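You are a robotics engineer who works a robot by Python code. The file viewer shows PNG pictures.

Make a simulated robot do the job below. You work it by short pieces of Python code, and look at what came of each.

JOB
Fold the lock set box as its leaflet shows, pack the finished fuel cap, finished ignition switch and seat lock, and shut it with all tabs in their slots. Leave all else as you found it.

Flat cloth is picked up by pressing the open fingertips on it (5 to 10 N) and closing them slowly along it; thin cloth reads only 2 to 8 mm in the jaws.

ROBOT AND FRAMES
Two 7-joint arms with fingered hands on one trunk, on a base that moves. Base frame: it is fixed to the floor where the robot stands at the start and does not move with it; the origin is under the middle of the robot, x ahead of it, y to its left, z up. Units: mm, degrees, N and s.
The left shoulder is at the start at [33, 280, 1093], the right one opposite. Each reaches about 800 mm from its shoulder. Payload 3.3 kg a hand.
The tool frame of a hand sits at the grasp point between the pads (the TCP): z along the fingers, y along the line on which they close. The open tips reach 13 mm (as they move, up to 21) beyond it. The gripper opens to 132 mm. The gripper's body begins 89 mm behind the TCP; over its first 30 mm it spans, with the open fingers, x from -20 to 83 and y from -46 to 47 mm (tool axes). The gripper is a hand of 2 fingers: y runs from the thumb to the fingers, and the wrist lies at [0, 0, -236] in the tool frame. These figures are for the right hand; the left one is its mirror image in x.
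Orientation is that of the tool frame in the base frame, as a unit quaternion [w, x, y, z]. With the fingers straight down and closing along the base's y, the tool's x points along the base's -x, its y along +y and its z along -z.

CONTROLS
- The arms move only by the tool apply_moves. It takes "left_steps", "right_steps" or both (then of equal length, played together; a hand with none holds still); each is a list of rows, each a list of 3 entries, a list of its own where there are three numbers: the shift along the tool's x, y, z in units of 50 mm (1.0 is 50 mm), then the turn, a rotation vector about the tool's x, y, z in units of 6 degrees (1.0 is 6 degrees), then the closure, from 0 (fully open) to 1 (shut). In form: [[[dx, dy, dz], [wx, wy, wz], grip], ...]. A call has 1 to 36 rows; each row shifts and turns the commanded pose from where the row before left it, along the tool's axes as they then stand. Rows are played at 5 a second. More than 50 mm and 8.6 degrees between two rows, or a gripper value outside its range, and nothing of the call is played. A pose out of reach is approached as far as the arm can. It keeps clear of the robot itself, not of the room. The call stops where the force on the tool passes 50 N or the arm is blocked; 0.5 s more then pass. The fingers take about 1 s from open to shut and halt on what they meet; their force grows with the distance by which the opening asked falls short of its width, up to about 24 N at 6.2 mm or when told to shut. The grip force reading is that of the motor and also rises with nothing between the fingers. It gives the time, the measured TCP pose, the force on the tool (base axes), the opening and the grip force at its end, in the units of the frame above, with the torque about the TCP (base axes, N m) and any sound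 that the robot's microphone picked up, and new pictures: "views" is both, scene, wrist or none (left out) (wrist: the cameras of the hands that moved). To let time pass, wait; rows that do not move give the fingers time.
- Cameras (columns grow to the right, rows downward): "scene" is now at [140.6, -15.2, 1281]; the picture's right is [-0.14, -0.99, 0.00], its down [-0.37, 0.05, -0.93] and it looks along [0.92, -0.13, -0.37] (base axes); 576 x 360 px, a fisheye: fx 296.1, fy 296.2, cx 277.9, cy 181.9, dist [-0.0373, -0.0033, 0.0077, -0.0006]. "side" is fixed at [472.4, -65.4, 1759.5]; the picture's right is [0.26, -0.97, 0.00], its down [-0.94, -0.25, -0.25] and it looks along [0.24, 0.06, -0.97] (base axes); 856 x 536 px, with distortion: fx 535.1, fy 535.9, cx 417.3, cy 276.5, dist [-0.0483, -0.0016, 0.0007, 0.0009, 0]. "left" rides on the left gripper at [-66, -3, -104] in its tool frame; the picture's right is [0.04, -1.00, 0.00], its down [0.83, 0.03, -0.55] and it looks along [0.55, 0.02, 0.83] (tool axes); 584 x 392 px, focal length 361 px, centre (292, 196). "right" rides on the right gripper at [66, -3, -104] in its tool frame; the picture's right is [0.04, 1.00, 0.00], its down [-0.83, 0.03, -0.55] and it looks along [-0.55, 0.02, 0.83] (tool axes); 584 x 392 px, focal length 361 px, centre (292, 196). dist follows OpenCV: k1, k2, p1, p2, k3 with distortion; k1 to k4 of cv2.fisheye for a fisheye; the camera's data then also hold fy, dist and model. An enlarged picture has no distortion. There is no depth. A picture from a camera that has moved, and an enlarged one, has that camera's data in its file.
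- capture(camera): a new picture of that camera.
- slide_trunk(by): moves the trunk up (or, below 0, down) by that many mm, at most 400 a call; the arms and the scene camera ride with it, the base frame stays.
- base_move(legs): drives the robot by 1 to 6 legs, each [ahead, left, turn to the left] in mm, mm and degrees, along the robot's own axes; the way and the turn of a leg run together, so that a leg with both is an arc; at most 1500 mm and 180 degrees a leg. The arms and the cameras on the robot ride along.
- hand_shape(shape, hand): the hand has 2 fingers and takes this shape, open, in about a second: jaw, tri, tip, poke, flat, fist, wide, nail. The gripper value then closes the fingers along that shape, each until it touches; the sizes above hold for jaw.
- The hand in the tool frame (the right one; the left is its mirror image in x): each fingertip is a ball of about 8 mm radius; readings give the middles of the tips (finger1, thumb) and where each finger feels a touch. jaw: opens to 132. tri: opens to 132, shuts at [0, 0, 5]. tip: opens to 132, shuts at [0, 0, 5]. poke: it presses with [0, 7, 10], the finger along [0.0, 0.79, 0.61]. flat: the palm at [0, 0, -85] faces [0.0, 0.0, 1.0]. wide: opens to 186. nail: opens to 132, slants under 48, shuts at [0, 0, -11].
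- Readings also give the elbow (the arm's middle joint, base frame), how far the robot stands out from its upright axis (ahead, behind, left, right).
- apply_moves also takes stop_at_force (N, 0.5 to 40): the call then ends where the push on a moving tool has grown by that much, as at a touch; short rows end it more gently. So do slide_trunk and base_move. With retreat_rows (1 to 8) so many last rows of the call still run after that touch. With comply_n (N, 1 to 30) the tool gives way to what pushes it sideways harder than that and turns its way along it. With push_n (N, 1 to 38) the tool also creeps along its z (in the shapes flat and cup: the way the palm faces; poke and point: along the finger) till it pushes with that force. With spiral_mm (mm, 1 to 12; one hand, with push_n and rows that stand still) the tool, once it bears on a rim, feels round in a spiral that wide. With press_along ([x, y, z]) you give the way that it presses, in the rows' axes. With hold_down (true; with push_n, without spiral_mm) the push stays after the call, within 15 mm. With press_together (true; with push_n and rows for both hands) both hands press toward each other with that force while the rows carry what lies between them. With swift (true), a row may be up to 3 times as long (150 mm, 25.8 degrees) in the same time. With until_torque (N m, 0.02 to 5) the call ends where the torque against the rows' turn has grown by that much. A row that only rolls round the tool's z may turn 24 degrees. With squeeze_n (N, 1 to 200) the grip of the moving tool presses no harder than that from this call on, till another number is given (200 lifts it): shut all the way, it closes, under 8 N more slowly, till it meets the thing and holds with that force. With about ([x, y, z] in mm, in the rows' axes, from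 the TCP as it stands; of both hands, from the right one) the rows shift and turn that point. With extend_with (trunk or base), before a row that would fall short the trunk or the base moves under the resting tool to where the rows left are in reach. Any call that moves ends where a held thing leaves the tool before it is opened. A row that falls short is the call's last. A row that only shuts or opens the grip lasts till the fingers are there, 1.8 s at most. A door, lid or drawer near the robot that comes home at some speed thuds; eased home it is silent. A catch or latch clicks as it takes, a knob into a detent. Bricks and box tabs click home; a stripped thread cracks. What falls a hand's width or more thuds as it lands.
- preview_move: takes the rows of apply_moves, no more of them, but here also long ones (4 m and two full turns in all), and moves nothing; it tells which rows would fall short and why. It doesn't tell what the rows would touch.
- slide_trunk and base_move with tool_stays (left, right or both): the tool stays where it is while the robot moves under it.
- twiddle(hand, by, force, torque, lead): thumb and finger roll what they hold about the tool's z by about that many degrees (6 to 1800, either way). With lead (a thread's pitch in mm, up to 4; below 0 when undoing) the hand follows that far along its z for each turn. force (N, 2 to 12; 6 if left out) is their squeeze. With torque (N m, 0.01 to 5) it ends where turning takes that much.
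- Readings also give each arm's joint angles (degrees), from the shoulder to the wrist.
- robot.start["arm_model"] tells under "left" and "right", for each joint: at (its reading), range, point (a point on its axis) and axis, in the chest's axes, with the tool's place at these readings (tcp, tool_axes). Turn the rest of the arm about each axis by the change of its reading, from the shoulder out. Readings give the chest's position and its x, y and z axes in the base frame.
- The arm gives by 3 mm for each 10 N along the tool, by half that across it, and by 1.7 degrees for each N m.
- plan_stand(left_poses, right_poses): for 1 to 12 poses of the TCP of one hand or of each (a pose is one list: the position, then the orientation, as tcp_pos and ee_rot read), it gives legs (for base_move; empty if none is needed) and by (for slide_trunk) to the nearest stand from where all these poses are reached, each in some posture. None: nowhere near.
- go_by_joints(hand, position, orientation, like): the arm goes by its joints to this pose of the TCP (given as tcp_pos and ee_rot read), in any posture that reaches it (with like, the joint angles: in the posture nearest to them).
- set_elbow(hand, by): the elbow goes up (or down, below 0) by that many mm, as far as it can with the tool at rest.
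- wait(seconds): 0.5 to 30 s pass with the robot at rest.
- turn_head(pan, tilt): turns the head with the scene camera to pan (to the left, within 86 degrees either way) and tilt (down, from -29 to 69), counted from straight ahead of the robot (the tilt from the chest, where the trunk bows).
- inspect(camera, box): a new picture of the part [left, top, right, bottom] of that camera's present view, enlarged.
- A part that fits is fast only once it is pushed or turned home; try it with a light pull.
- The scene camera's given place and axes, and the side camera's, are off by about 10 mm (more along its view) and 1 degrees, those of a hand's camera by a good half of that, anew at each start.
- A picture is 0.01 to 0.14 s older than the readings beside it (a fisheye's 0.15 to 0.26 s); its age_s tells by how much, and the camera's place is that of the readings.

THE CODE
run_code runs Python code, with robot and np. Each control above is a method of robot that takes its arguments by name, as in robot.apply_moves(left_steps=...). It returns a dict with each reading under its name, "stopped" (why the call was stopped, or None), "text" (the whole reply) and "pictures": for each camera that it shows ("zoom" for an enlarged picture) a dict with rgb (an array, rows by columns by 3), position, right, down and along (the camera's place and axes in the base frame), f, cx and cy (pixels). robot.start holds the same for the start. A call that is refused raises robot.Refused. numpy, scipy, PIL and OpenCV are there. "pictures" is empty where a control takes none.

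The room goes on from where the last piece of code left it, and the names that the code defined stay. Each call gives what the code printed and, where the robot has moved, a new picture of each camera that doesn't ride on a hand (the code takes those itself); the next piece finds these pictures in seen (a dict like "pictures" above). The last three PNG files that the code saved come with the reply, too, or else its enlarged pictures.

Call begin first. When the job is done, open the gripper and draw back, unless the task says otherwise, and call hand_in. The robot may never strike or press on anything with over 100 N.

Request:
begin()

```text
The code runs in /workdir/runs/start0.
time_s: 0.0
left_tcp_pos: [382.7, 143.7, 972.3]
left_ee_rot: [0.0, 0.0, 1.0, 0.0]
left_force: [0.3, 0.4, 0.2]
left_moment: [-0.01, 0.01, 0.0]
left_width: 131.8
left_grip_force: 0.0
left_shape: jaw
left_fingertips: [[-0.2, 73.4, 4.2], [-0.4, -75.9, 5.9]]
left_joint angles: [132.1, 13.8, -103.2, 95.0, -83.7, 36.6, -101.1]
left_elbow: [265.9, 324.3, 1270.0]
right_tcp_pos: [364.7, -254.0, 1044.9]
right_ee_rot: [-0.001, 0.0, 1.0, 0.0]
right_force: [-0.4, 0.2, 0.0]
right_moment: [-0.03, 0.01, -0.02]
right_width: 131.9
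right_grip_force: 0.0
right_shape: jaw
right_fingertips: [[0.4, 74.6, 5.3], [-0.9, -73.8, 6.1]]
right_joint angles: [152.9, 25.2, -121.2, 98.6, -83.7, 50.7, 61.0]
right_elbow: [184.3, -381.2, 1319.5]
trunk travel left (down, up): [-375.0, 386.0]
robot x, y, heading: [1.3, 0.9, -0.1]
stands out: [474.0, 280.0, 382.0, 454.0]
chest position: [17.2, -0.7, 1092.7]
chest axes: [[0.9977, 0.0, -0.0672], [0.0, 1.0, 0.0005], [0.0672, -0.0005, 0.9977]]
head pan, tilt: [-7.9, 21.8]
at 0 s; pictures: scene, side
```

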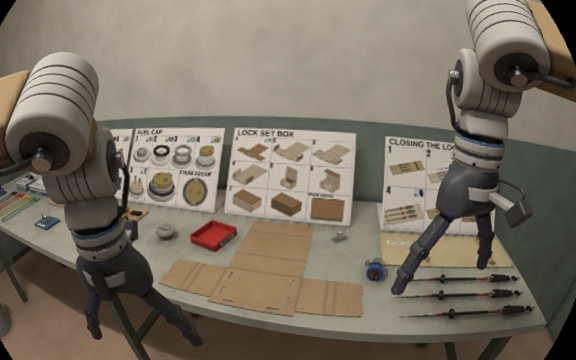

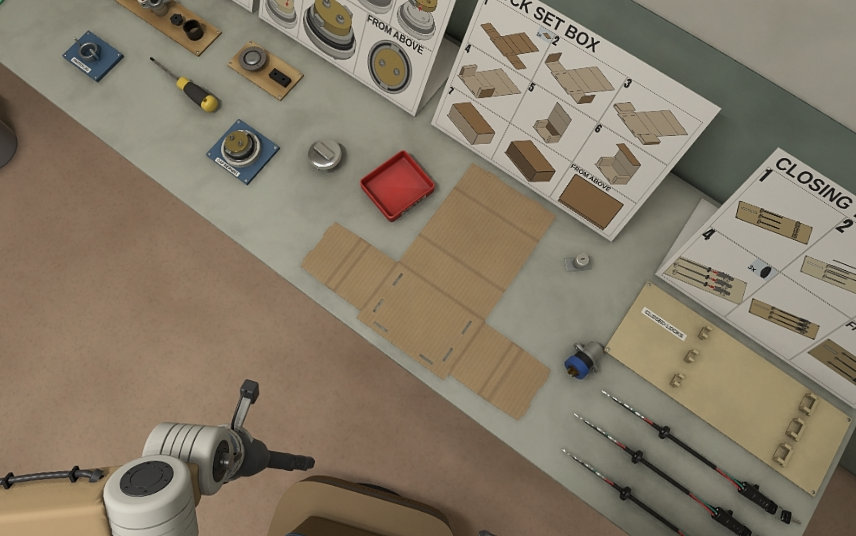

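```python
import numpy as np, cv2
from PIL import Image
print(robot.start.keys())
r=robot.inspect(camera="side", box=[425,0,725,245])
r=robot.inspect(camera="scene", box=[215,115,365,235])
r=robot.inspect(camera="side", box=[290,150,610,430])
print(r['text'])
```

```text
dict_keys(['stopped', 'text', 'time_s', 'left_tcp_pos', 'left_ee_rot', 'left_force', 'left_moment', 'left_width', 'left_grip_force', 'left_shape', 'left_fingertips', 'left_joint angles', 'left_elbow', 'right_tcp_pos', 'right_ee_rot', 'right_force', 'right_moment', 'right_width', 'right_grip_force', 'right_shape', 'right_fingertips', 'right_joint angles', 'right_elbow', 'trunk travel left (down, up)', 'robot x, y, heading', 'stands out', 'chest position', 'chest axes', 'head pan, tilt', 'pictures', 'arm_model'])
1.90 times; it has an f, cx and cy of its own
at 0 s; pictures: 002_zoom.png, 003_zoom.png, 004_zoom.png
```

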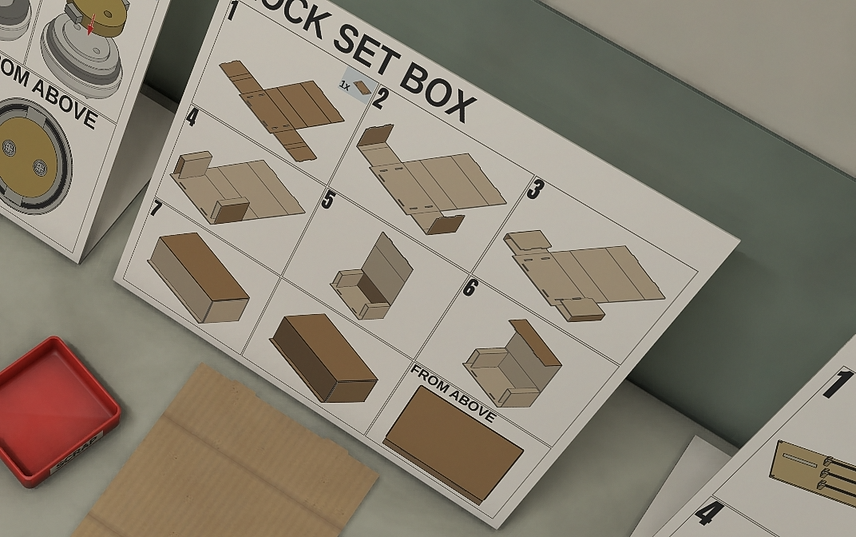

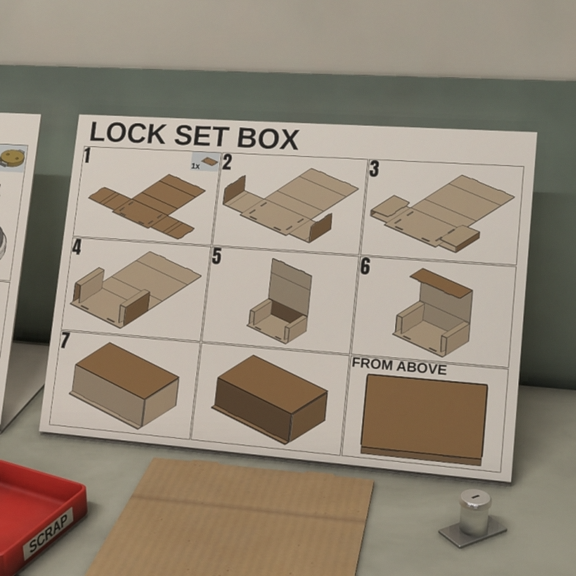

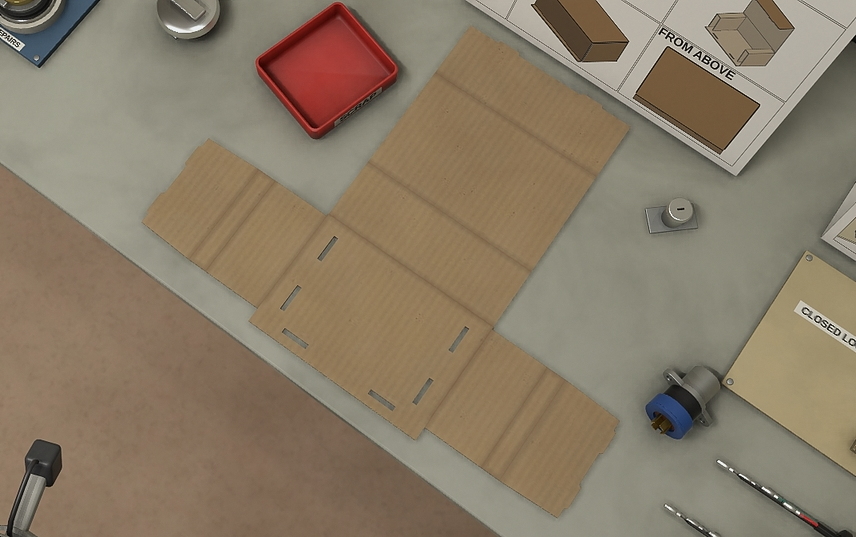

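```python
r=robot.inspect(camera="side", box=[465,15,625,115])
r=robot.inspect(camera="side", box=[435,55,595,155])
r=robot.inspect(camera="side", box=[560,85,700,215])
print(r['pictures']['zoom'].keys())
print(robot.start['arm_model'])
for k,v in robot.start['pictures'].items(): print(k,{a:b for a,b in v.items() if a!='rgb'})
```

```text
dict_keys(['position', 'right', 'down', 'along', 'f', 'cx', 'cy', 'age_s', 'rgb'])
{'left': {'at': [132.08, 13.81, -103.22, 95.03, -83.7, 36.63, -101.12], 'range': [[-66.0, 170.0], [-23.0, 147.0], [-147.0, 147.0], [2.0, 144.0], [-84.0, 84.0], [-115.0, 115.0], [-172.0, 172.0]], 'point': [[15.8, 214.7, 0.7], [15.8, 280.8, 0.6], [78.6, 301.6, 57.7], [234.2, 323.6, 190.5], [307.1, 137.4, 195.2], [352.4, 145.5, 141.4], [356.2, 145.5, 86.5]], 'axis': [[0.0, -1.0, 0.0005], [-0.6729, 0.0004, 0.7397], [-0.7183, -0.2391, -0.6533], [0.6147, 0.2217, -0.757], [-0.7441, -0.1553, -0.6497], [-0.1926, 0.9812, -0.014], [-0.0693, 0.0006, 0.9976]], 'slides': [False, False, False, False, False, False, False], 'tcp': [368.8, 145.4, -94.4], 'tool_axes': [[-0.9976, -0.0002, -0.0693], [-0.0001, 1.0, -0.0006], [0.0693, -0.0006, -0.9976]]}, 'right': {'at': [152.86, 25.24, -121.21, 98.57, -83.73, 50.72, 61.05], 'range': [[-66.0, 170.0], [-23.0, 147.0], [-147.0, 147.0], [2.0, 144.0], [-84.0, 84.0], [-115.0, 115.0], [-172.0, 172.0]], 'point': [[15.8, -213.6, 0.9], [15.8, -279.7, 0.9], [51.6, -316.9, 71.4], [152.8, -381.8, 238.3], [277.7, -226.4, 255.1], [328.6, -253.0, 213.8], [332.4, -253.1, 158.9]], 'axis': [[0.0, -1.0, 0.0005], [0.8916, -0.0002, -0.4529], [0.4096, -0.426, 0.8067], [-0.6624, 0.469, 0.5841], [0.4985, -0.3059, 0.8111], [0.4835, 0.8748, 0.0328], [0.0697, -0.0011, -0.9976]], 'slides': [False, False, False, False, False, False, False], 'tcp': [345.1,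 -253.3, -22.0], 'tool_axes': [[-0.9976, 0.0006, -0.0697], [0.0006, 1.0, -0.0011], [0.0697, -0.0011, -0.9976]]}}
scene {'position': array([ 140.6,  -15.2, 1281. ]), 'right': array([-0.137 , -0.9906,  0.    ]), 'down': array([-0.3711,  0.0513, -0.9272]), 'along': array([ 0.9184, -0.127 , -0.3746]), 'f': 296.1, 'cx': 277.9, 'cy': 181.9, 'fy': 296.2, 'dist': array([-0.0373, -0.0033,  0.0077, -0.0006]), 'model': 'fisheye', 'age_s': 0.216}
right {'position': array([ 299.4, -257.3, 1149.8]), 'right': array([-0.0406,  0.9992, -0.    ]), 'down': array([0.8343, 0.034 , 0.5503]), 'along': array([ 0.5498,  0.0224, -0.835 ]), 'f': 360.8, 'cx': 292.0, 'cy': 196.0, 'age_s': 0.017}
left {'position': array([ 446.5,  142.1, 1075.7]), 'right': array([-4.100e-02, -9.992e-01, -3.000e-04]), 'down': array([-0.8312,  0.034 ,  0.5549]), 'along': array([-0.5544,  0.023 , -0.8319]), 'f': 360.8, 'cx': 292.0, 'cy': 196.0, 'age_s': 0.032}
side {'position': array([ 472.4,  -65.4, 1759.5]), 'right': array([ 0.2557, -0.9668,  0.    ]), 'down': array([-0.9359, -0.2475, -0.2508]), 'along': array([ 0.2424,  0.0641, -0.968 ]), 'f': 535.1, 'cx': 417.3, 'cy': 276.5, 'fy': 535.9, 'dist': array([-0.0483, -0.0016,  0.0007,  0.0009,  0.    ]), 'model': 'radial', 'age_s': 0.093}
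at 0 s; pictures: 005_zoom.png, 006_zoom.png, 007_zoom.png
```

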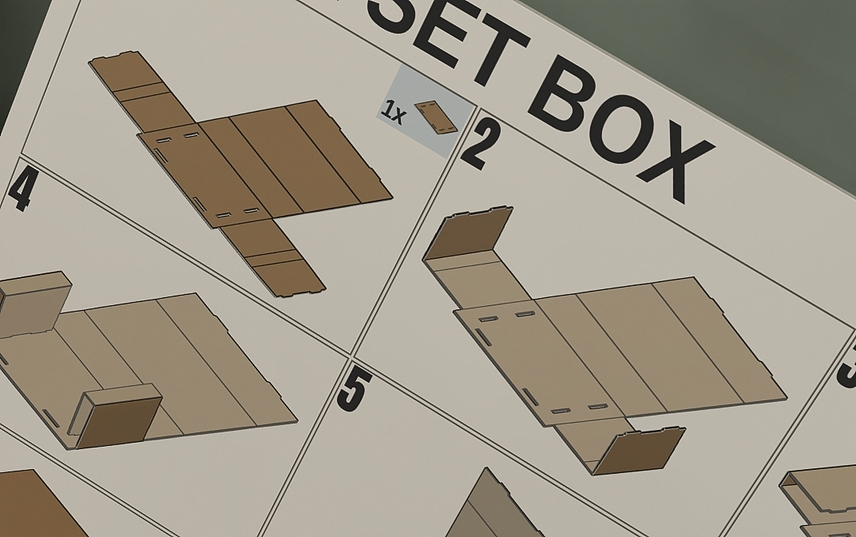

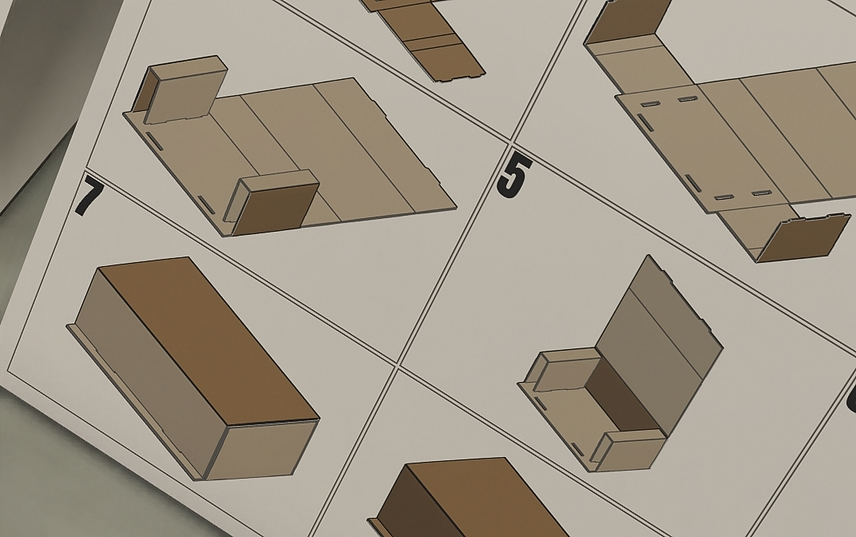

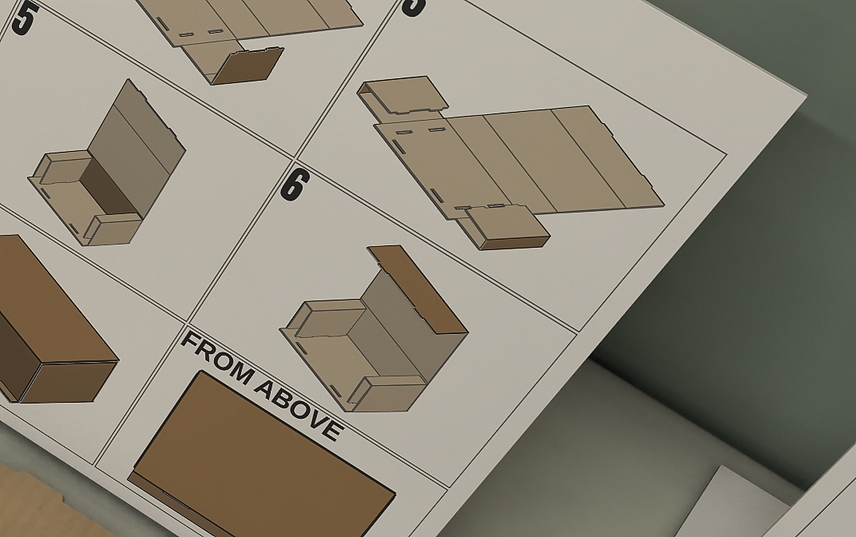

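```python
r=robot.inspect(camera="side", box=[190,20,400,200])
r=robot.inspect(camera="side", box=[520,230,680,400])
r=robot.inspect(camera="side", box=[0,0,260,160])
```

```text
at 0 s; pictures: 008_zoom.png, 009_zoom.png, 010_zoom.png
```

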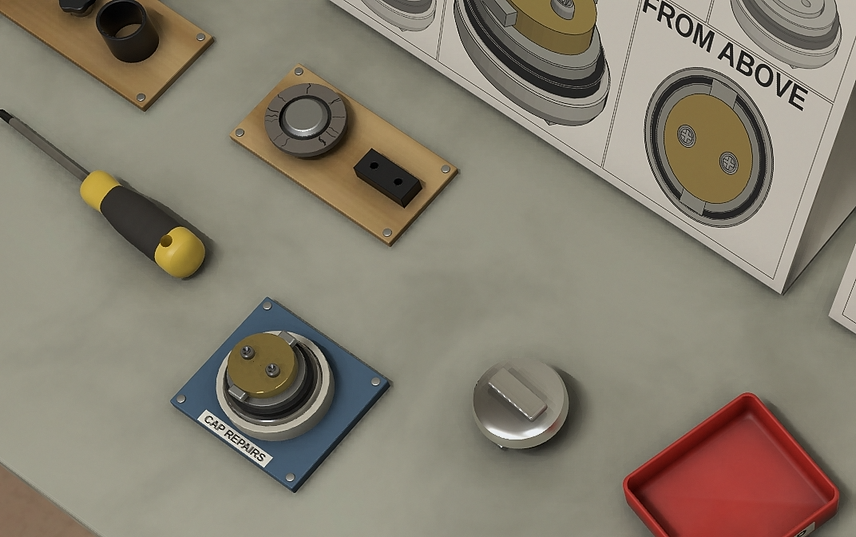

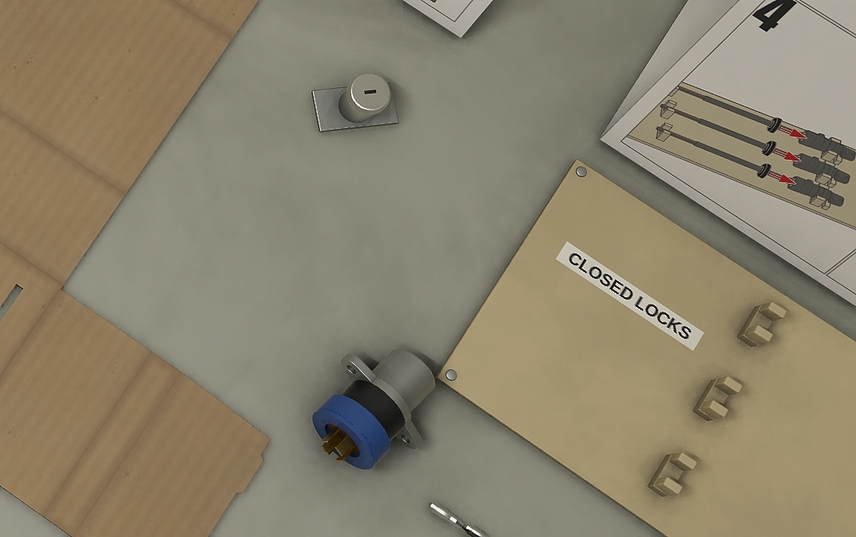

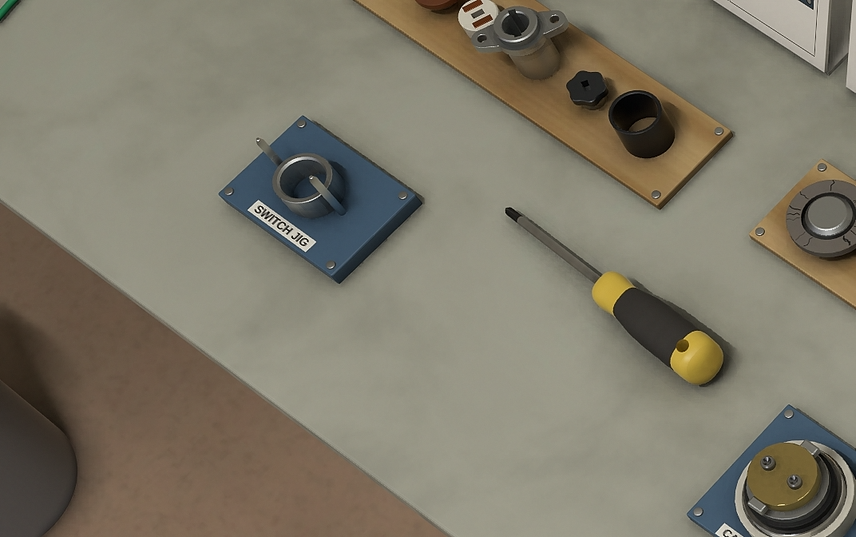

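```python
r=robot.turn_head(pan=30,tilt=25)
print(r['text'])
r=robot.inspect(camera="scene", box=[150,60,420,260])
```

```text
time_s: 1.4
left_tcp_pos: [382.5, 144.0, 972.2]
left_ee_rot: [-0.001, 0.0, 1.0, 0.001]
left_force: [-0.2, 0.3, 0.6]
left_moment: [-0.03, 0.01, -0.02]
left_width: 131.8
left_grip_force: 0.1
left_shape: jaw
left_fingertips: [[-0.2, 73.4, 4.2], [-0.4, -75.9, 5.9]]
left_joint angles: [132.1, 13.8, -103.2, 95.0, -83.7, 36.7, -101.2]
left_elbow: [265.9, 324.3, 1270.0]
right_tcp_pos: [365.1, -254.4, 1044.7]
right_ee_rot: [-0.001, 0.0, 1.0, 0.0]
right_force: [0.5, 0.0, -0.5]
right_moment: [0.0, 0.0, -0.01]
right_width: 131.9
right_grip_force: 0.0
right_shape: jaw
right_fingertips: [[0.4, 74.6, 5.3], [-0.9, -73.8, 6.1]]
right_joint angles: [152.8, 25.2, -121.3, 98.4, -83.8, 50.7, 60.9]
right_elbow: [184.3, -381.2, 1319.5]
trunk travel left (down, up): [-375.0, 386.0]
robot x, y, heading: [1.3, 0.9, -0.1]
stands out: [474.0, 280.0, 383.0, 454.0]
chest position: [17.2, -0.7, 1092.7]
chest axes: [[0.9977, 0.0, -0.0672], [0.0, 1.0, 0.0005], [0.0672, -0.0005, 0.9977]]
head pan, tilt: [29.8, 24.9]
at 1 s; pictures: scene, side, 012_zoom.png
```

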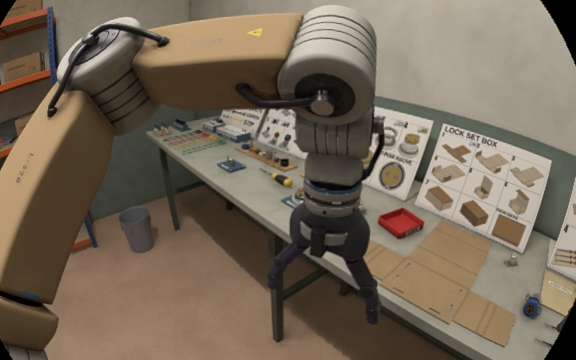

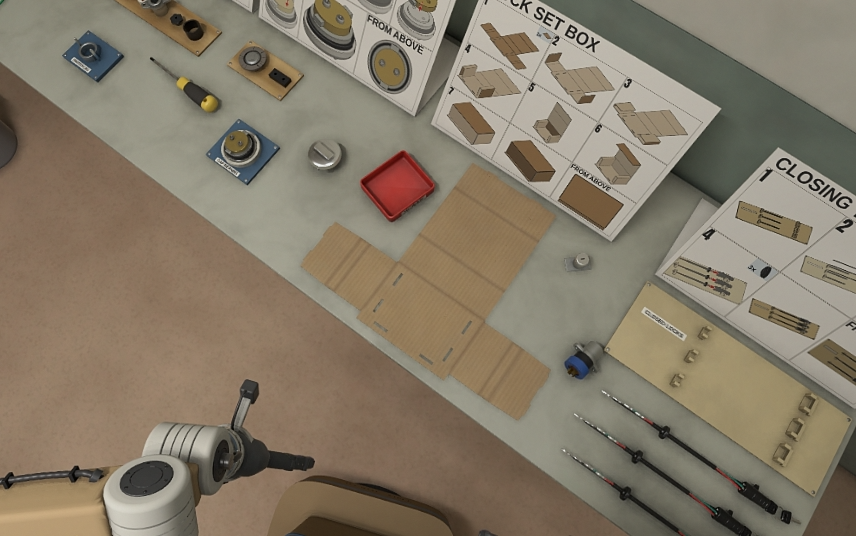

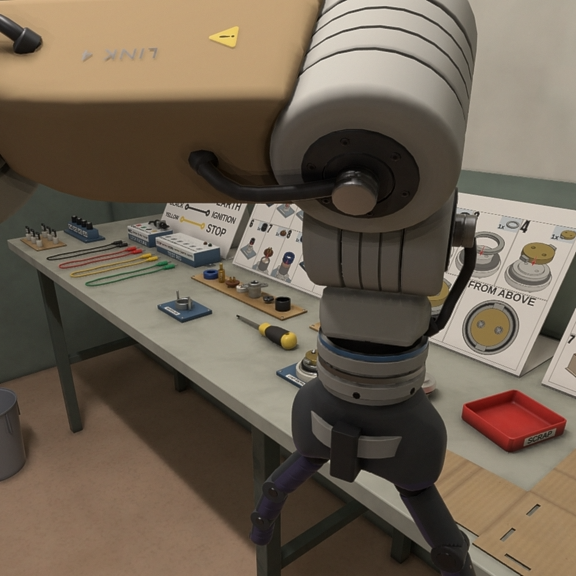

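```python
from scipy.spatial.transform import Rotation as Rot
np.set_printoptions(precision=1,suppress=True,linewidth=150)
def ray(p,u,v):
    f=p['f'];fy=p.get('fy',f)
    K=np.array([[f,0,p['cx']],[0,fy,p['cy']],[0,0,1.]])
    if 'dist' in p:
        pt=np.array([[[u,v]]],float)
        if p['model']=='fisheye': xy=cv2.fisheye.undistortPoints(pt,K,np.array(p['dist'],float))[0,0]
        else: xy=cv2.undistortPoints(pt,K,np.array(p['dist'],float))[0,0]
    else: xy=np.array([(u-p['cx'])/f,(v-p['cy'])/fy])
    d=xy[0]*np.array(p['right'])+xy[1]*np.array(p['down'])+np.array(p['along'])
    return np.array(p['position'],float),d/np.linalg.norm(d)
def onz(p,u,v,z):
    o,d=ray(p,u,v); return o+d*(z-o[2])/d[2]
def proj(p,X):
    X=np.atleast_2d(np.array(X,float))-p['position']
    c=np.stack([X@p['right'],X@p['down'],X@p['along']],1)
    f=p['f'];fy=p.get('fy',f)
    K=np.array([[f,0,p['cx']],[0,fy,p['cy']],[0,0,1.]])
    if 'dist' in p:
        if p['model']=='fisheye': return cv2.fisheye.projectPoints(c.reshape(-1,1,3),np.zeros(3),np.zeros(3),K,np.array(p['dist'],float))[0].reshape(-1,2)
        return cv2.projectPoints(c,np.zeros(3),np.zeros(3),K,np.array(p['dist'],float))[0].reshape(-1,2)
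    return np.stack([f*c[:,0]/c[:,2]+p['cx'],fy*c[:,1]/c[:,2]+p['cy']],1)
def tri(*obs):
    A=np.zeros((3,3));b=np.zeros(3);rs=[]
    for p,u,v in obs:
        o,d=ray(p,u,v);M=np.eye(3)-np.outer(d,d);A+=M;b+=M@o;rs.append((o,d))
    X=np.linalg.solve(A,b)
    return X,[round(float(np.linalg.norm(np.cross(X-o,d))),1) for o,d in rs]
r=robot.turn_head(pan=-5,tilt=35)
zs=robot.inspect(camera="scene", box=[140,130,380,270])['pictures']['zoom']
zd=robot.inspect(camera="side", box=[290,150,610,430])['pictures']['zoom']
```

```text
at 3 s; pictures: scene, side, 015_zoom.png, 016_zoom.png
```

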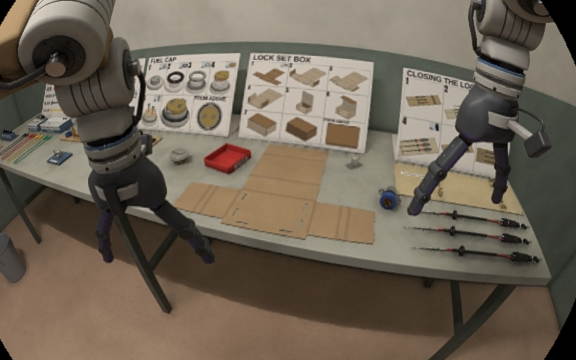

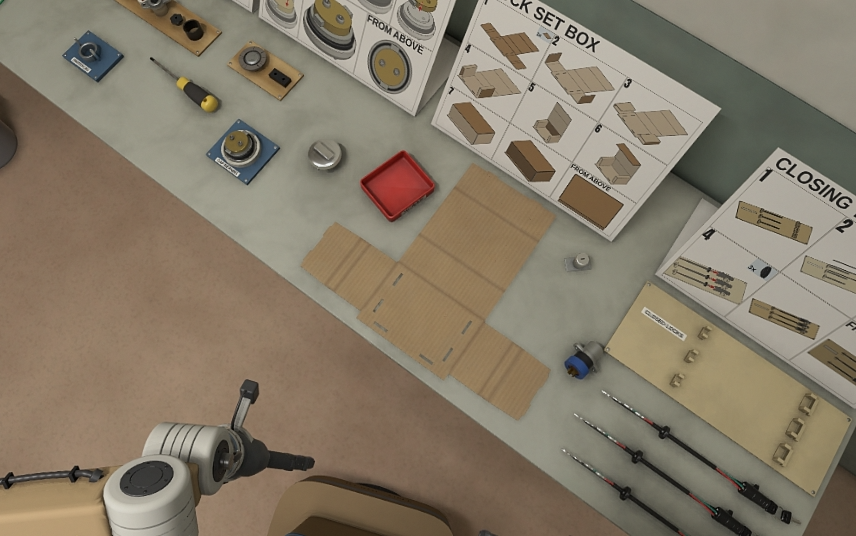

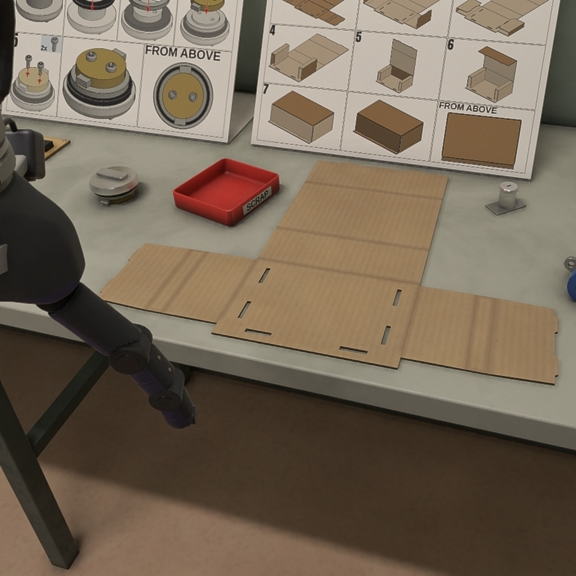

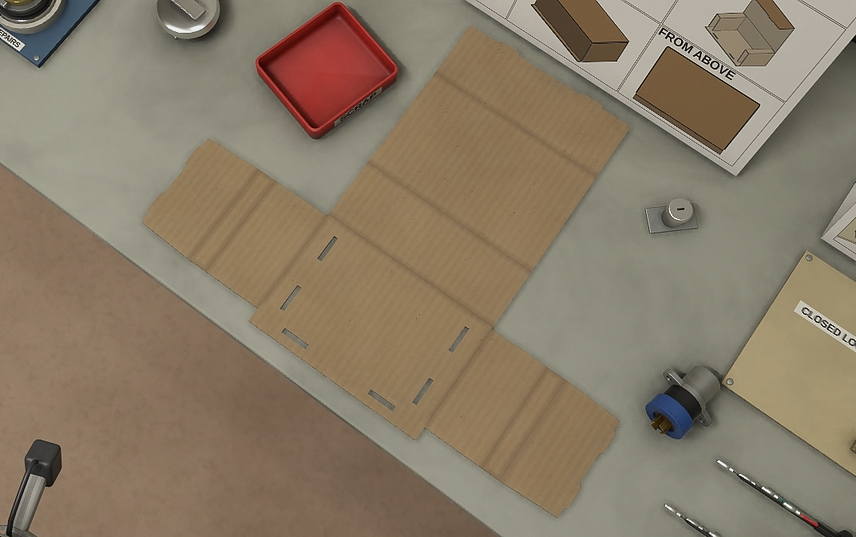

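```python
pairs={'baseFL':((213,333),(249,321)),'baseFR':((398,367),(417,440)),'lidBL':((319,161),(471,25)),'lidBR':((447,175),(630,127)),
'Rflap F':((554,383),(560,518)),'Rflap B':((556,310),(620,422)),'Lflap B':((145,243),(209,139)),'baseBR':((420,287),(494,329)),'baseBL':((257,259),(328,213))}
for k,(a,b) in pairs.items(): print(k,*tri((zs,*a),(zd,*b)))
```

```text
baseFL [606.4  77.4 821.4] [4.5, 4.5]
baseFR [539.6 -97.9 827.8] [2.0, 2.0]
lidBL [952.6 -51.1 822.7] [2.4, 2.4]
lidBR [ 883.  -223.6  830.1] [0.4, 0.4]
Rflap F [ 506.5 -234.1  829.7] [0.3, 0.3]
Rflap B [ 601.9 -270.3  829.1] [1.1, 1.1]
Lflap B [769.9 167.9 820.3] [3.3, 3.3]
baseBR [ 656.8 -142.   823.4] [1.4, 1.4]
baseBL [726.5  35.2 820.4] [3.4, 3.4]
at 3 s; pictures: none, as the robot has not moved
```

```python
def rectify(p,origin,ang,xr,yr,z,s=2.0,grid=20,name=None):
    # picture: up = +u (ahead), left = +v
    a=np.radians(ang);eu=np.array([np.cos(a),np.sin(a),0]);ev=np.array([-np.sin(a),np.cos(a),0])
    H=int((xr[1]-xr[0])*s);W=int((yr[1]-yr[0])*s)
    uu=xr[1]-np.arange(H)/s;vv=yr[1]-np.arange(W)/s
    U,V=np.meshgrid(uu,vv,indexing='ij')
    P=np.array([origin[0],origin[1],z])+U[...,None]*eu+V[...,None]*ev
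    px=proj(p,P.reshape(-1,3)).reshape(H,W,2).astype(np.float32)
    im=cv2.remap(np.ascontiguousarray(p['rgb']),px[...,0],px[...,1],cv2.INTER_CUBIC)
    if grid:
        for u in range(int(np.ceil(xr[0]/grid))*grid,int(xr[1]),grid):
            y=int((xr[1]-u)*s);cv2.line(im,(0,y),(8,y),(0,0,255),1);cv2.putText(im,str(u),(10,y+4),0,0.35,(0,0,255),1)
            for v in range(int(np.ceil(yr[0]/grid))*grid,int(yr[1]),grid):
                x=int((yr[1]-v)*s);cv2.circle(im,(x,y),1,(0,0,255),-1)
        for v in range(int(np.ceil(yr[0]/grid))*grid,int(yr[1]),grid):
            x=int((yr[1]-v)*s);cv2.putText(im,str(v),(x-10,12),0,0.35,(0,0,255),1)
    if name: Image.fromarray(im).save(name)
    return im
print(onz(zd,249,321,825),onz(zd,417,440,825))
a=onz(zd,249,321,825);b=onz(zd,417,440,825)
ang=np.degrees(np.arctan2(a[1]-b[1],a[0]-b[0]))-90;print(ang,(a+b)/2)
O0=(a+b)/2;A0=ang
im=rectify(zd,O0,A0,(-60,420),(-300,300),825,s=2,name='rect.png')
im=rectify(seen['side'],O0,A0,(-200,520),(-600,600),825,s=1,grid=50,name='rect2.png')
```

```text
[605.8  81.5 825. ] [540.2 -96.1 825. ]
-20.29062305988927 [573.   -7.3 825. ]
at 3 s; pictures: rect.png, rect2.png
```

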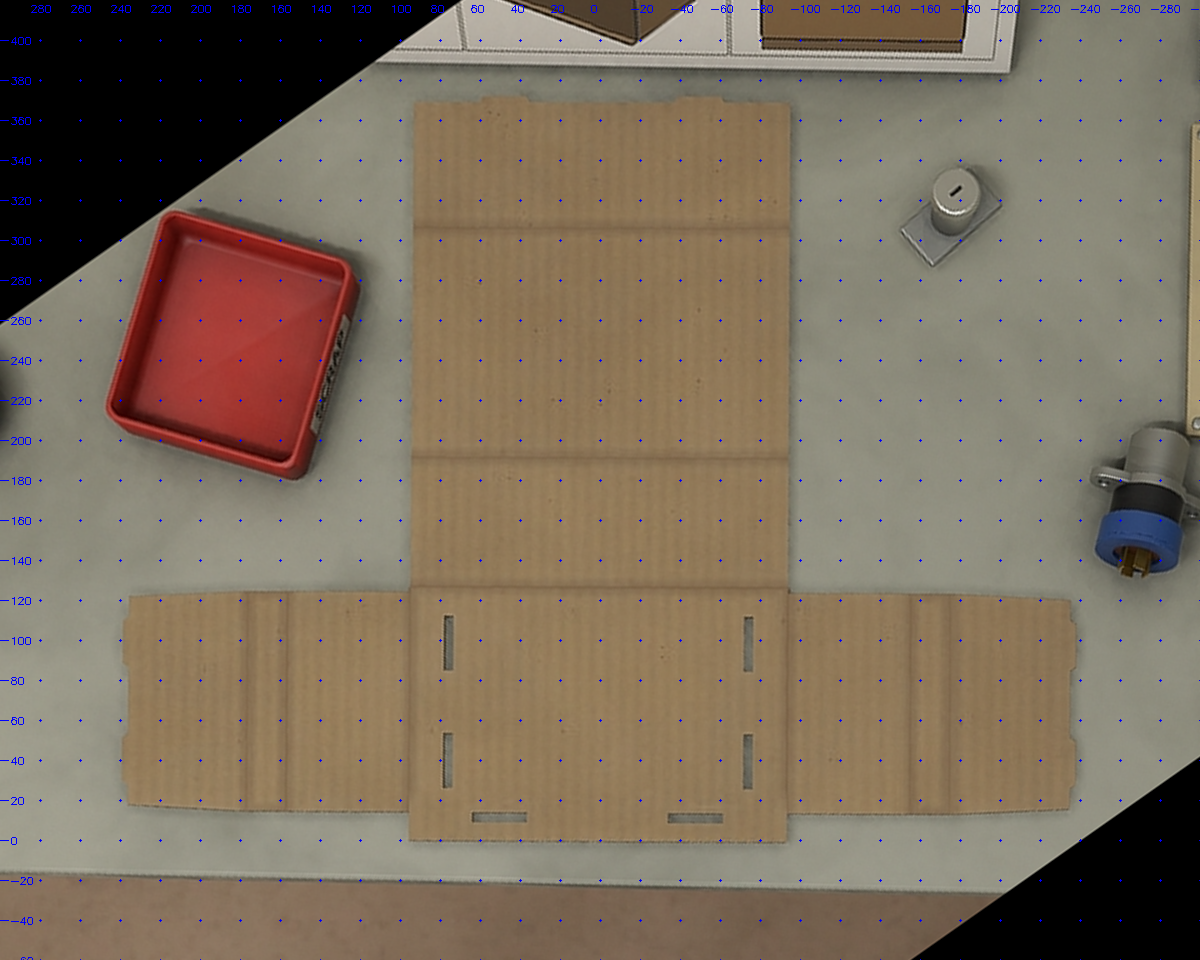

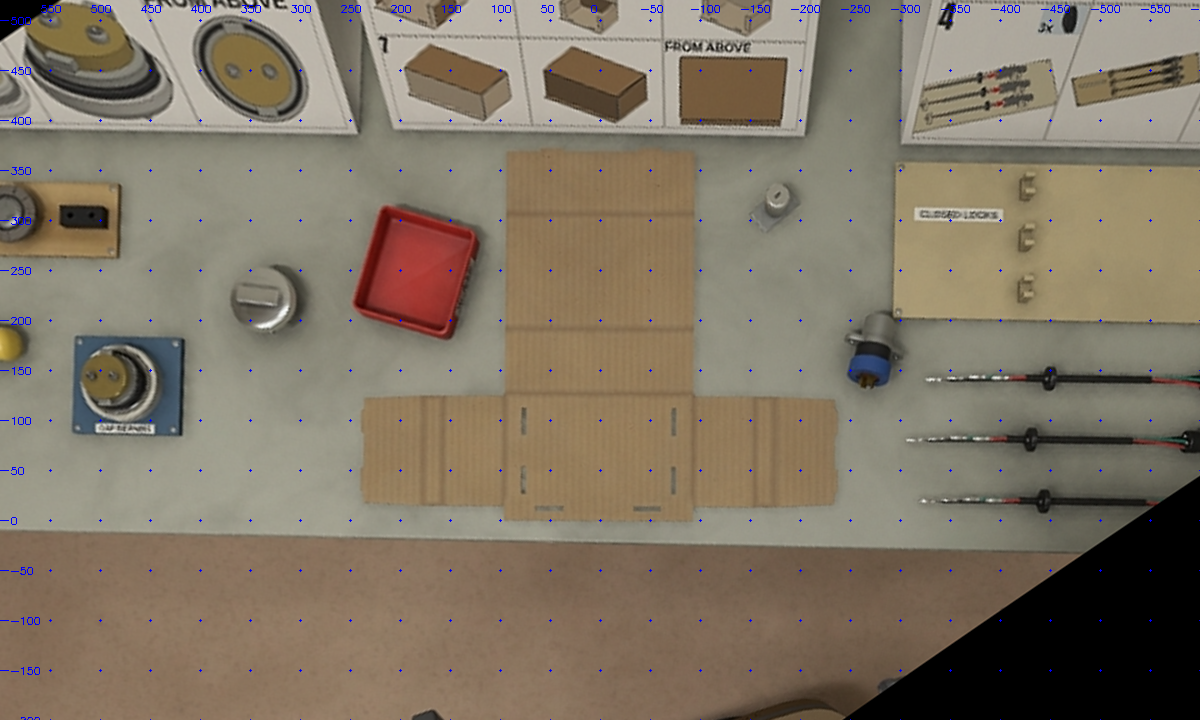

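```python
WA=-21.0 # work frame heading
WO=np.array([573.,-7.3,0.])
RW=Rot.from_euler('z',WA,degrees=True).as_matrix()
def w2b(p): return WO+RW@np.array(p,float)
def b2w(p): return RW.T@(np.array(p,float)-WO)
S=dict(robot.start)
def upd(r):
    for k,v in r.items():
        if k not in('pictures',): S[k]=v
    return r
t=w2b([-500,0,0]);print(t)
r=upd(robot.base_move(legs=[[0,0,-21.0],[float((RW.T@t)[0]),float((RW.T@t)[1]),0]]))
print(r['text'])
```

```text
[106.2 171.9   0. ]
time_s: 5.9
left_tcp_pos: [516.7, 175.3, 972.1]
left_ee_rot: [-0.002, 0.181, 0.984, 0.0]
left_force: [0.2, 0.1, -0.1]
left_moment: [0.01, 0.02, 0.01]
left_width: 131.8
left_grip_force: 0.0
left_shape: jaw
left_fingertips: [[-0.2, 73.4, 4.2], [-0.4, -75.9, 5.9]]
left_joint angles: [132.1, 13.8, -103.3, 94.9, -83.7, 36.7, -101.2]
left_elbow: [472.5, 382.3, 1270.4]
right_tcp_pos: [356.6, -192.2, 1044.3]
right_ee_rot: [-0.001, 0.181, 0.983, 0.0]
right_force: [0.8, -0.4, -0.2]
right_moment: [0.0, 0.02, 0.01]
right_width: 131.9
right_grip_force: 0.0
right_shape: jaw
right_fingertips: [[0.4, 74.6, 5.3], [-0.9, -73.8, 6.1]]
right_joint angles: [152.8, 25.3, -121.2, 98.6, -83.7, 50.7, 61.1]
right_elbow: [147.0, -248.8, 1320.2]
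trunk travel left (down, up): [-375.0, 386.0]
robot x, y, heading: [104.6, 178.0, -20.8]
stands out: [474.0, 295.0, 383.0, 454.0]
chest position: [124.7, 167.1, 1094.0]
chest axes: [[0.9324, -0.355, -0.0673], [0.3558, 0.9346, 0.0], [0.0629, -0.0239, 0.9977]]
head pan, tilt: [-4.9, 35.0]
at 6 s; pictures: scene, side
```

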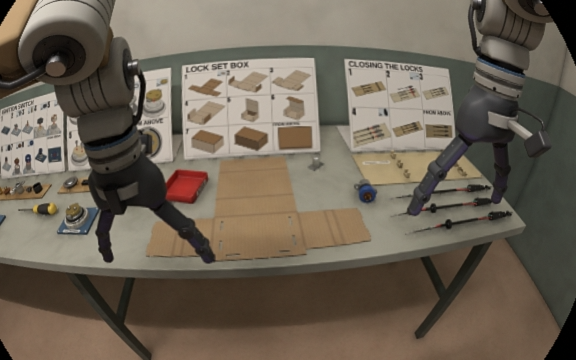

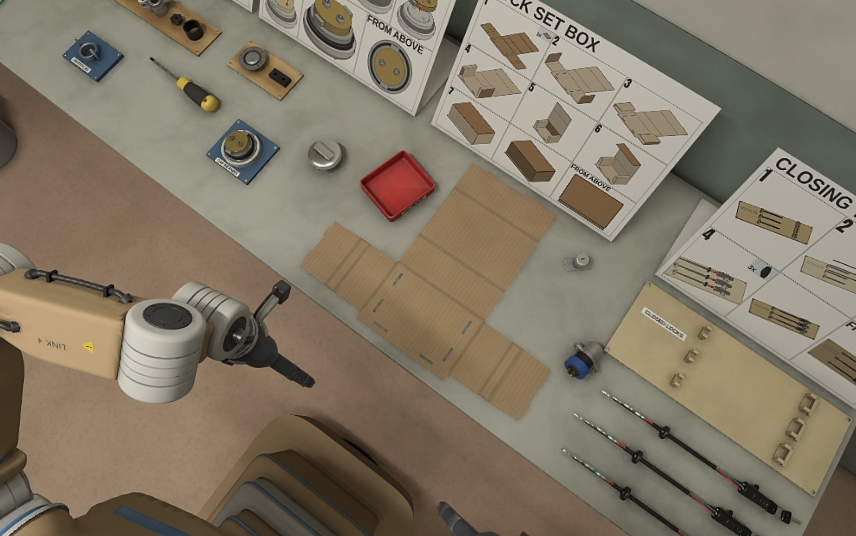

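```python
def q2R(q): return Rot.from_quat([q[1],q[2],q[3],q[0]]).as_matrix()
def R2q(R):
    q=Rot.from_matrix(R).as_quat(); return [float(q[3]),float(q[0]),float(q[1]),float(q[2])]
def pose(h):  # in work frame
    return b2w(S[h+'_tcp_pos']), RW.T@q2R(S[h+'_ee_rot'])
GR={'left':0.0,'right':0.0}
def rx(a): return Rot.from_euler('x',a,degrees=True).as_matrix()
def ry(a): return Rot.from_euler('y',a,degrees=True).as_matrix()
def rz(a): return Rot.from_euler('z',a,degrees=True).as_matrix()
DOWN=np.diag([-1.,1,-1])
def rows_from(p0,R0,way,g0,step=30,astep=7.5):
    # way: list of (p,R,g)
    rows=[]
    for (p,R,g) in way:
        p=np.array(p,float)
        if R is None: R=R0
        if g is None: g=g0
        rv=Rot.from_matrix(R0.T@R).as_rotvec()
        n=max(1,int(np.ceil(np.linalg.norm(p-p0)/step-1e-6)),int(np.ceil(np.degrees(np.linalg.norm(rv))/astep-1e-6)))
        Rc=R0.copy()
        for i in range(n):
            d=Rc.T@((p-p0)/n)
            rows.append([[float(x) for x in d/50],[float(x) for x in np.degrees(rv)/n/6],float(g)])
            Rc=Rc@Rot.from_rotvec(rv/n).as_matrix()
        p0,R0,g0=p,R,g
    return rows
def show(hs=('left','right')):
    for h in ([hs] if isinstance(hs,str) else hs):
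        p,R=pose(h)
        print(h,'p',p,'z',np.round(R[:,2],2).tolist(),'y',np.round(R[:,1],2).tolist(),'F',RW.T@np.array(S[h+'_force']),'M',np.round(RW.T@np.array(S[h+'_moment']),2).tolist(),'w',S[h+'_width'],'gf',S[h+'_grip_force'],'tips',S[h+'_fingertips'],'q',S[h+'_joint angles'])
def extra(r):
    keys=('time_s','left_','right_','trunk travel','robot x','stands out','chest ','head pan')
    L=[l for l in r['text'].split('\n') if not l.startswith(keys) or 'touch' in l]
    if L: print('  >>',' | '.join(L))
def mv(h,way,step=30,astep=7.5,quiet=False,**kw):
    if isinstance(way,tuple): way=[way]
    p0,R0=pose(h)
    rows=rows_from(p0,R0,way,GR[h],step,astep)
    for i in range(0,len(rows),36):
        r=upd(robot.apply_moves(**{h+'_steps':rows[i:i+36]},**kw))
        GR[h]=rows[min(i+35,len(rows)-1)][2]
        if not quiet or r['stopped']: extra(r)
        if r['stopped']: print('STOPPED',r['stopped']);break
    if not quiet: show(h)
    return r
def grip(h,g,n=1,**kw):
    r=upd(robot.apply_moves(**{h+'_steps':[[[0,0,0],[0,0,0],float(g)]]*n},**kw));GR[h]=g;extra(r);show(h);return r
show()
r=grip('right',1.0)
print(r['text'])
a=robot.inspect(camera="scene", box=[400,60,560,230])
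b=robot.capture(camera='right')
Image.fromarray(b['pictures']['right']['rgb']).save('r.png')
Image.fromarray(a['pictures']['zoom']['rgb']).save('a.png')
```

```text
left p [-118.   150.3  972.1] z [-0.0, -0.0, -1.0] y [-0.0, 1.0, -0.0] F [ 0.2  0.2 -0.1] M [0.0, 0.02, 0.01] w 131.8 gf 0.0 tips [[-0.2, 73.4, 4.2], [-0.4, -75.9, 5.9]] q [132.1, 13.8, -103.3, 94.9, -83.7, 36.7, -101.2]
right p [-135.8 -250.2 1044.3] z [-0.0, -0.0, -1.0] y [-0.0, 1.0, -0.0] F [ 0.9 -0.1 -0.2] M [-0.01, 0.02, 0.01] w 131.9 gf 0.0 tips [[0.4, 74.6, 5.3], [-0.9, -73.8, 6.1]] q [152.8, 25.3, -121.2, 98.6, -83.7, 50.7, 61.1]
  >> right joints allow a turn about the tool's z of: [110.0, -240.0]
right p [-137.7 -250.3 1046.5] z [-0.0, -0.0, -1.0] y [-0.0, 1.0, -0.0] F [-0.5  0.4  0.1] M [-0.01, 0.01, 0.0] w 20.5 gf 0.1 tips [[-0.3, 4.0, 5.6], [-0.2, -33.2, 5.2]] q [153.0, 25.2, -121.0, 98.6, -83.9, 50.9, 61.1]
time_s: 12.2
left_tcp_pos: [515.3, 171.9, 971.5]
left_ee_rot: [-0.002, 0.181, 0.984, 0.001]
left_force: [-0.1, 0.1, 0.0]
left_mean force: [-0.02, -0.06, -0.06]
left_moment: [-0.01, 0.0, 0.05]
left_width: 131.8
left_grip_force: 0.0
left_shape: jaw
left_fingertips: [[-0.2, 73.4, 4.2], [-0.4, -75.9, 5.9]]
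left_joint angles: [132.1, 13.7, -103.3, 94.9, -83.7, 36.7, -101.2]
left_elbow: [472.5, 382.3, 1270.4]
right_tcp_pos: [354.8, -191.6, 1046.5]
right_ee_rot: [-0.001, 0.181, 0.983, 0.0]
right_force: [-0.3, 0.5, 0.1]
right_mean force: [0.12, 0.09, -0.07]
right_moment: [-0.01, 0.01, 0.0]
right_width: 20.5
right_grip_force: 0.1
right_shape: jaw
right_fingertips: [[-0.3, 4.0, 5.6], [-0.2, -33.2, 5.2]]
right_joint angles: [153.0, 25.2, -121.0, 98.6, -83.9, 50.9, 61.1]
right_elbow: [144.7, -250.1, 1322.4]
right joints allow a turn about the tool's z of: [110.0, -240.0]
trunk travel left (down, up): [-375.0, 386.0]
robot x, y, heading: [104.3, 177.6, -20.9]
stands out: [474.0, 295.0, 382.0, 454.0]
chest position: [122.2, 166.6, 1093.4]
chest axes: [[0.9324, -0.3551, -0.0672], [0.356, 0.9345, 0.0005], [0.0626, -0.0244, 0.9977]]
head pan, tilt: [-4.9, 35.0]
at 13 s; pictures: scene, side, r.png, a.png
```

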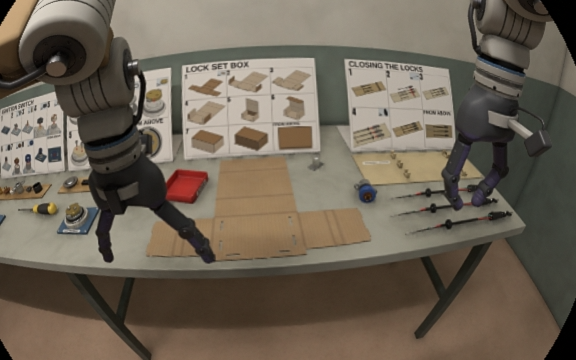

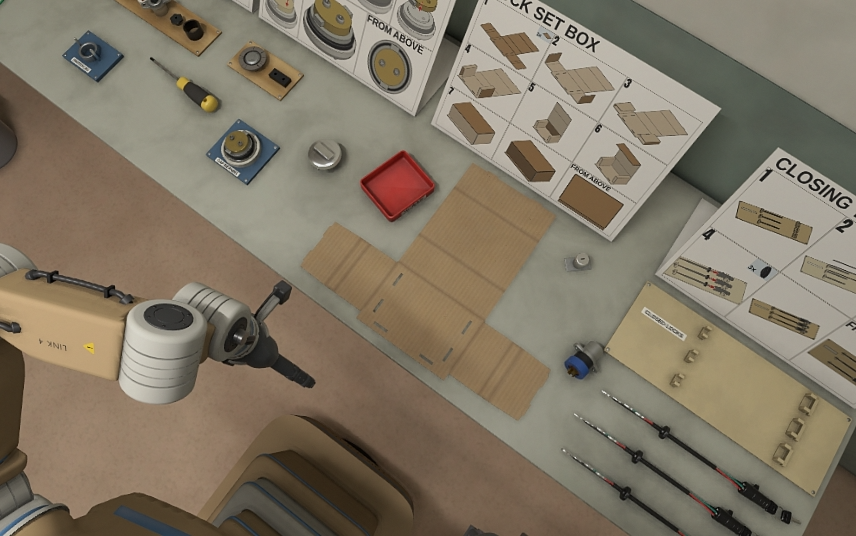

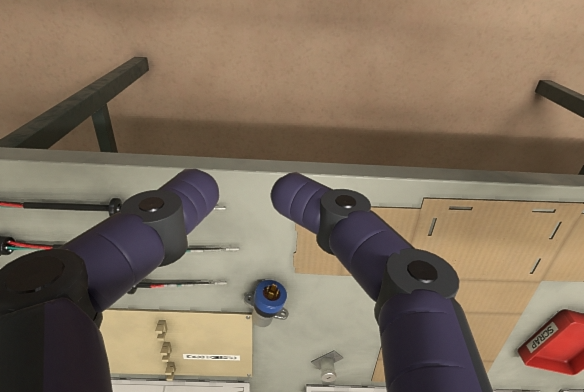

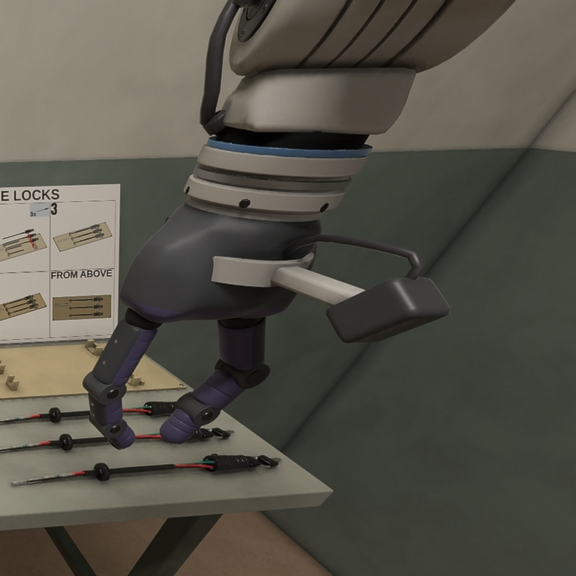

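```python
r=mv('right',([-150,-130,1020],DOWN,1.0))
r=upd(robot.turn_head(pan=-25,tilt=40))
def zoomat(cam,Xw,half,p=None):
    if p is None: p=robot.capture(camera=cam)['pictures'][cam]
    u,v=proj(p,w2b(Xw))[0];H,W=p['rgb'].shape[:2]
    hw=half*(W/H if cam!='scene' else 1)
    box=[max(0,u-hw),max(0,v-half),min(W,u+hw),min(H,v+half)]
    return robot.inspect(camera=cam,box=[int(x) for x in box])['pictures']['zoom']
ims=[];ims2=[]
for sh,g in [('jaw',1.0),('tip',1.0),('nail',1.0),('nail',0.7),('flat',0),('poke',0)]:
    upd(robot.hand_shape(shape=sh,hand='right'));GR['right']=0
    upd(robot.apply_moves(right_steps=[[[0,0,0],[0,0,0],g]]*3));GR['right']=g
    upd(robot.wait(seconds=1))
    print(sh,g,S['right_fingertips'],S['right_width'])
    z=zoomat('scene',[-150,-130,1065],65)
    ims.append(cv2.resize(z['rgb'],(400,400)))
    ims2.append(cv2.resize(robot.capture(camera='right')['pictures']['right']['rgb'],(438,294)))
Image.fromarray(np.vstack([np.hstack(ims[:3]),np.hstack(ims[3:])])).save('a.png')
Image.fromarray(np.vstack([np.hstack(ims2[:3]),np.hstack(ims2[3:])])).save('b.png')
```

```text
>> right joints allow a turn about the tool's z of: [90.0, -280.0]
right p [-147.8 -129.3 1018.7] z [-0.0, -0.0, -1.0] y [-0.0, 1.0, -0.0] F [ 0.4  0.9 -0.1] M [-0.01, -0.03, 0.04] w 0.0 gf 23.4 tips [[-0.4, 3.6, 5.4], [0.9, -4.7, 4.3]] q [148.1, 10.9, -113.2, 99.3, -70.1, 50.7, 86.3]
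jaw 1.0 [[-0.3, 4.4, 4.8], [0.3, -20.5, 4.1]] 9.6
tip 1.0 [[-0.2, 4.0, 5.2], [0.0, -6.2, 5.1]] 0.1
nail 1.0 [[0.1, -8.3, -18.8], [0.9, -48.1, 7.4]] 50.0
nail 0.7 [[-0.1, 27.9, -11.0], [0.6, -28.4, -10.5]] 39.7
flat 0 [[0.4, 32.8, 16.7], [-0.1, 24.5, 0.8]] 0.1
poke 0 [[0.0, 10.9, -33.0], [0.0, -0.2, 5.0]] 0.1
at 50 s; pictures: scene, side, a.png, b.png
```

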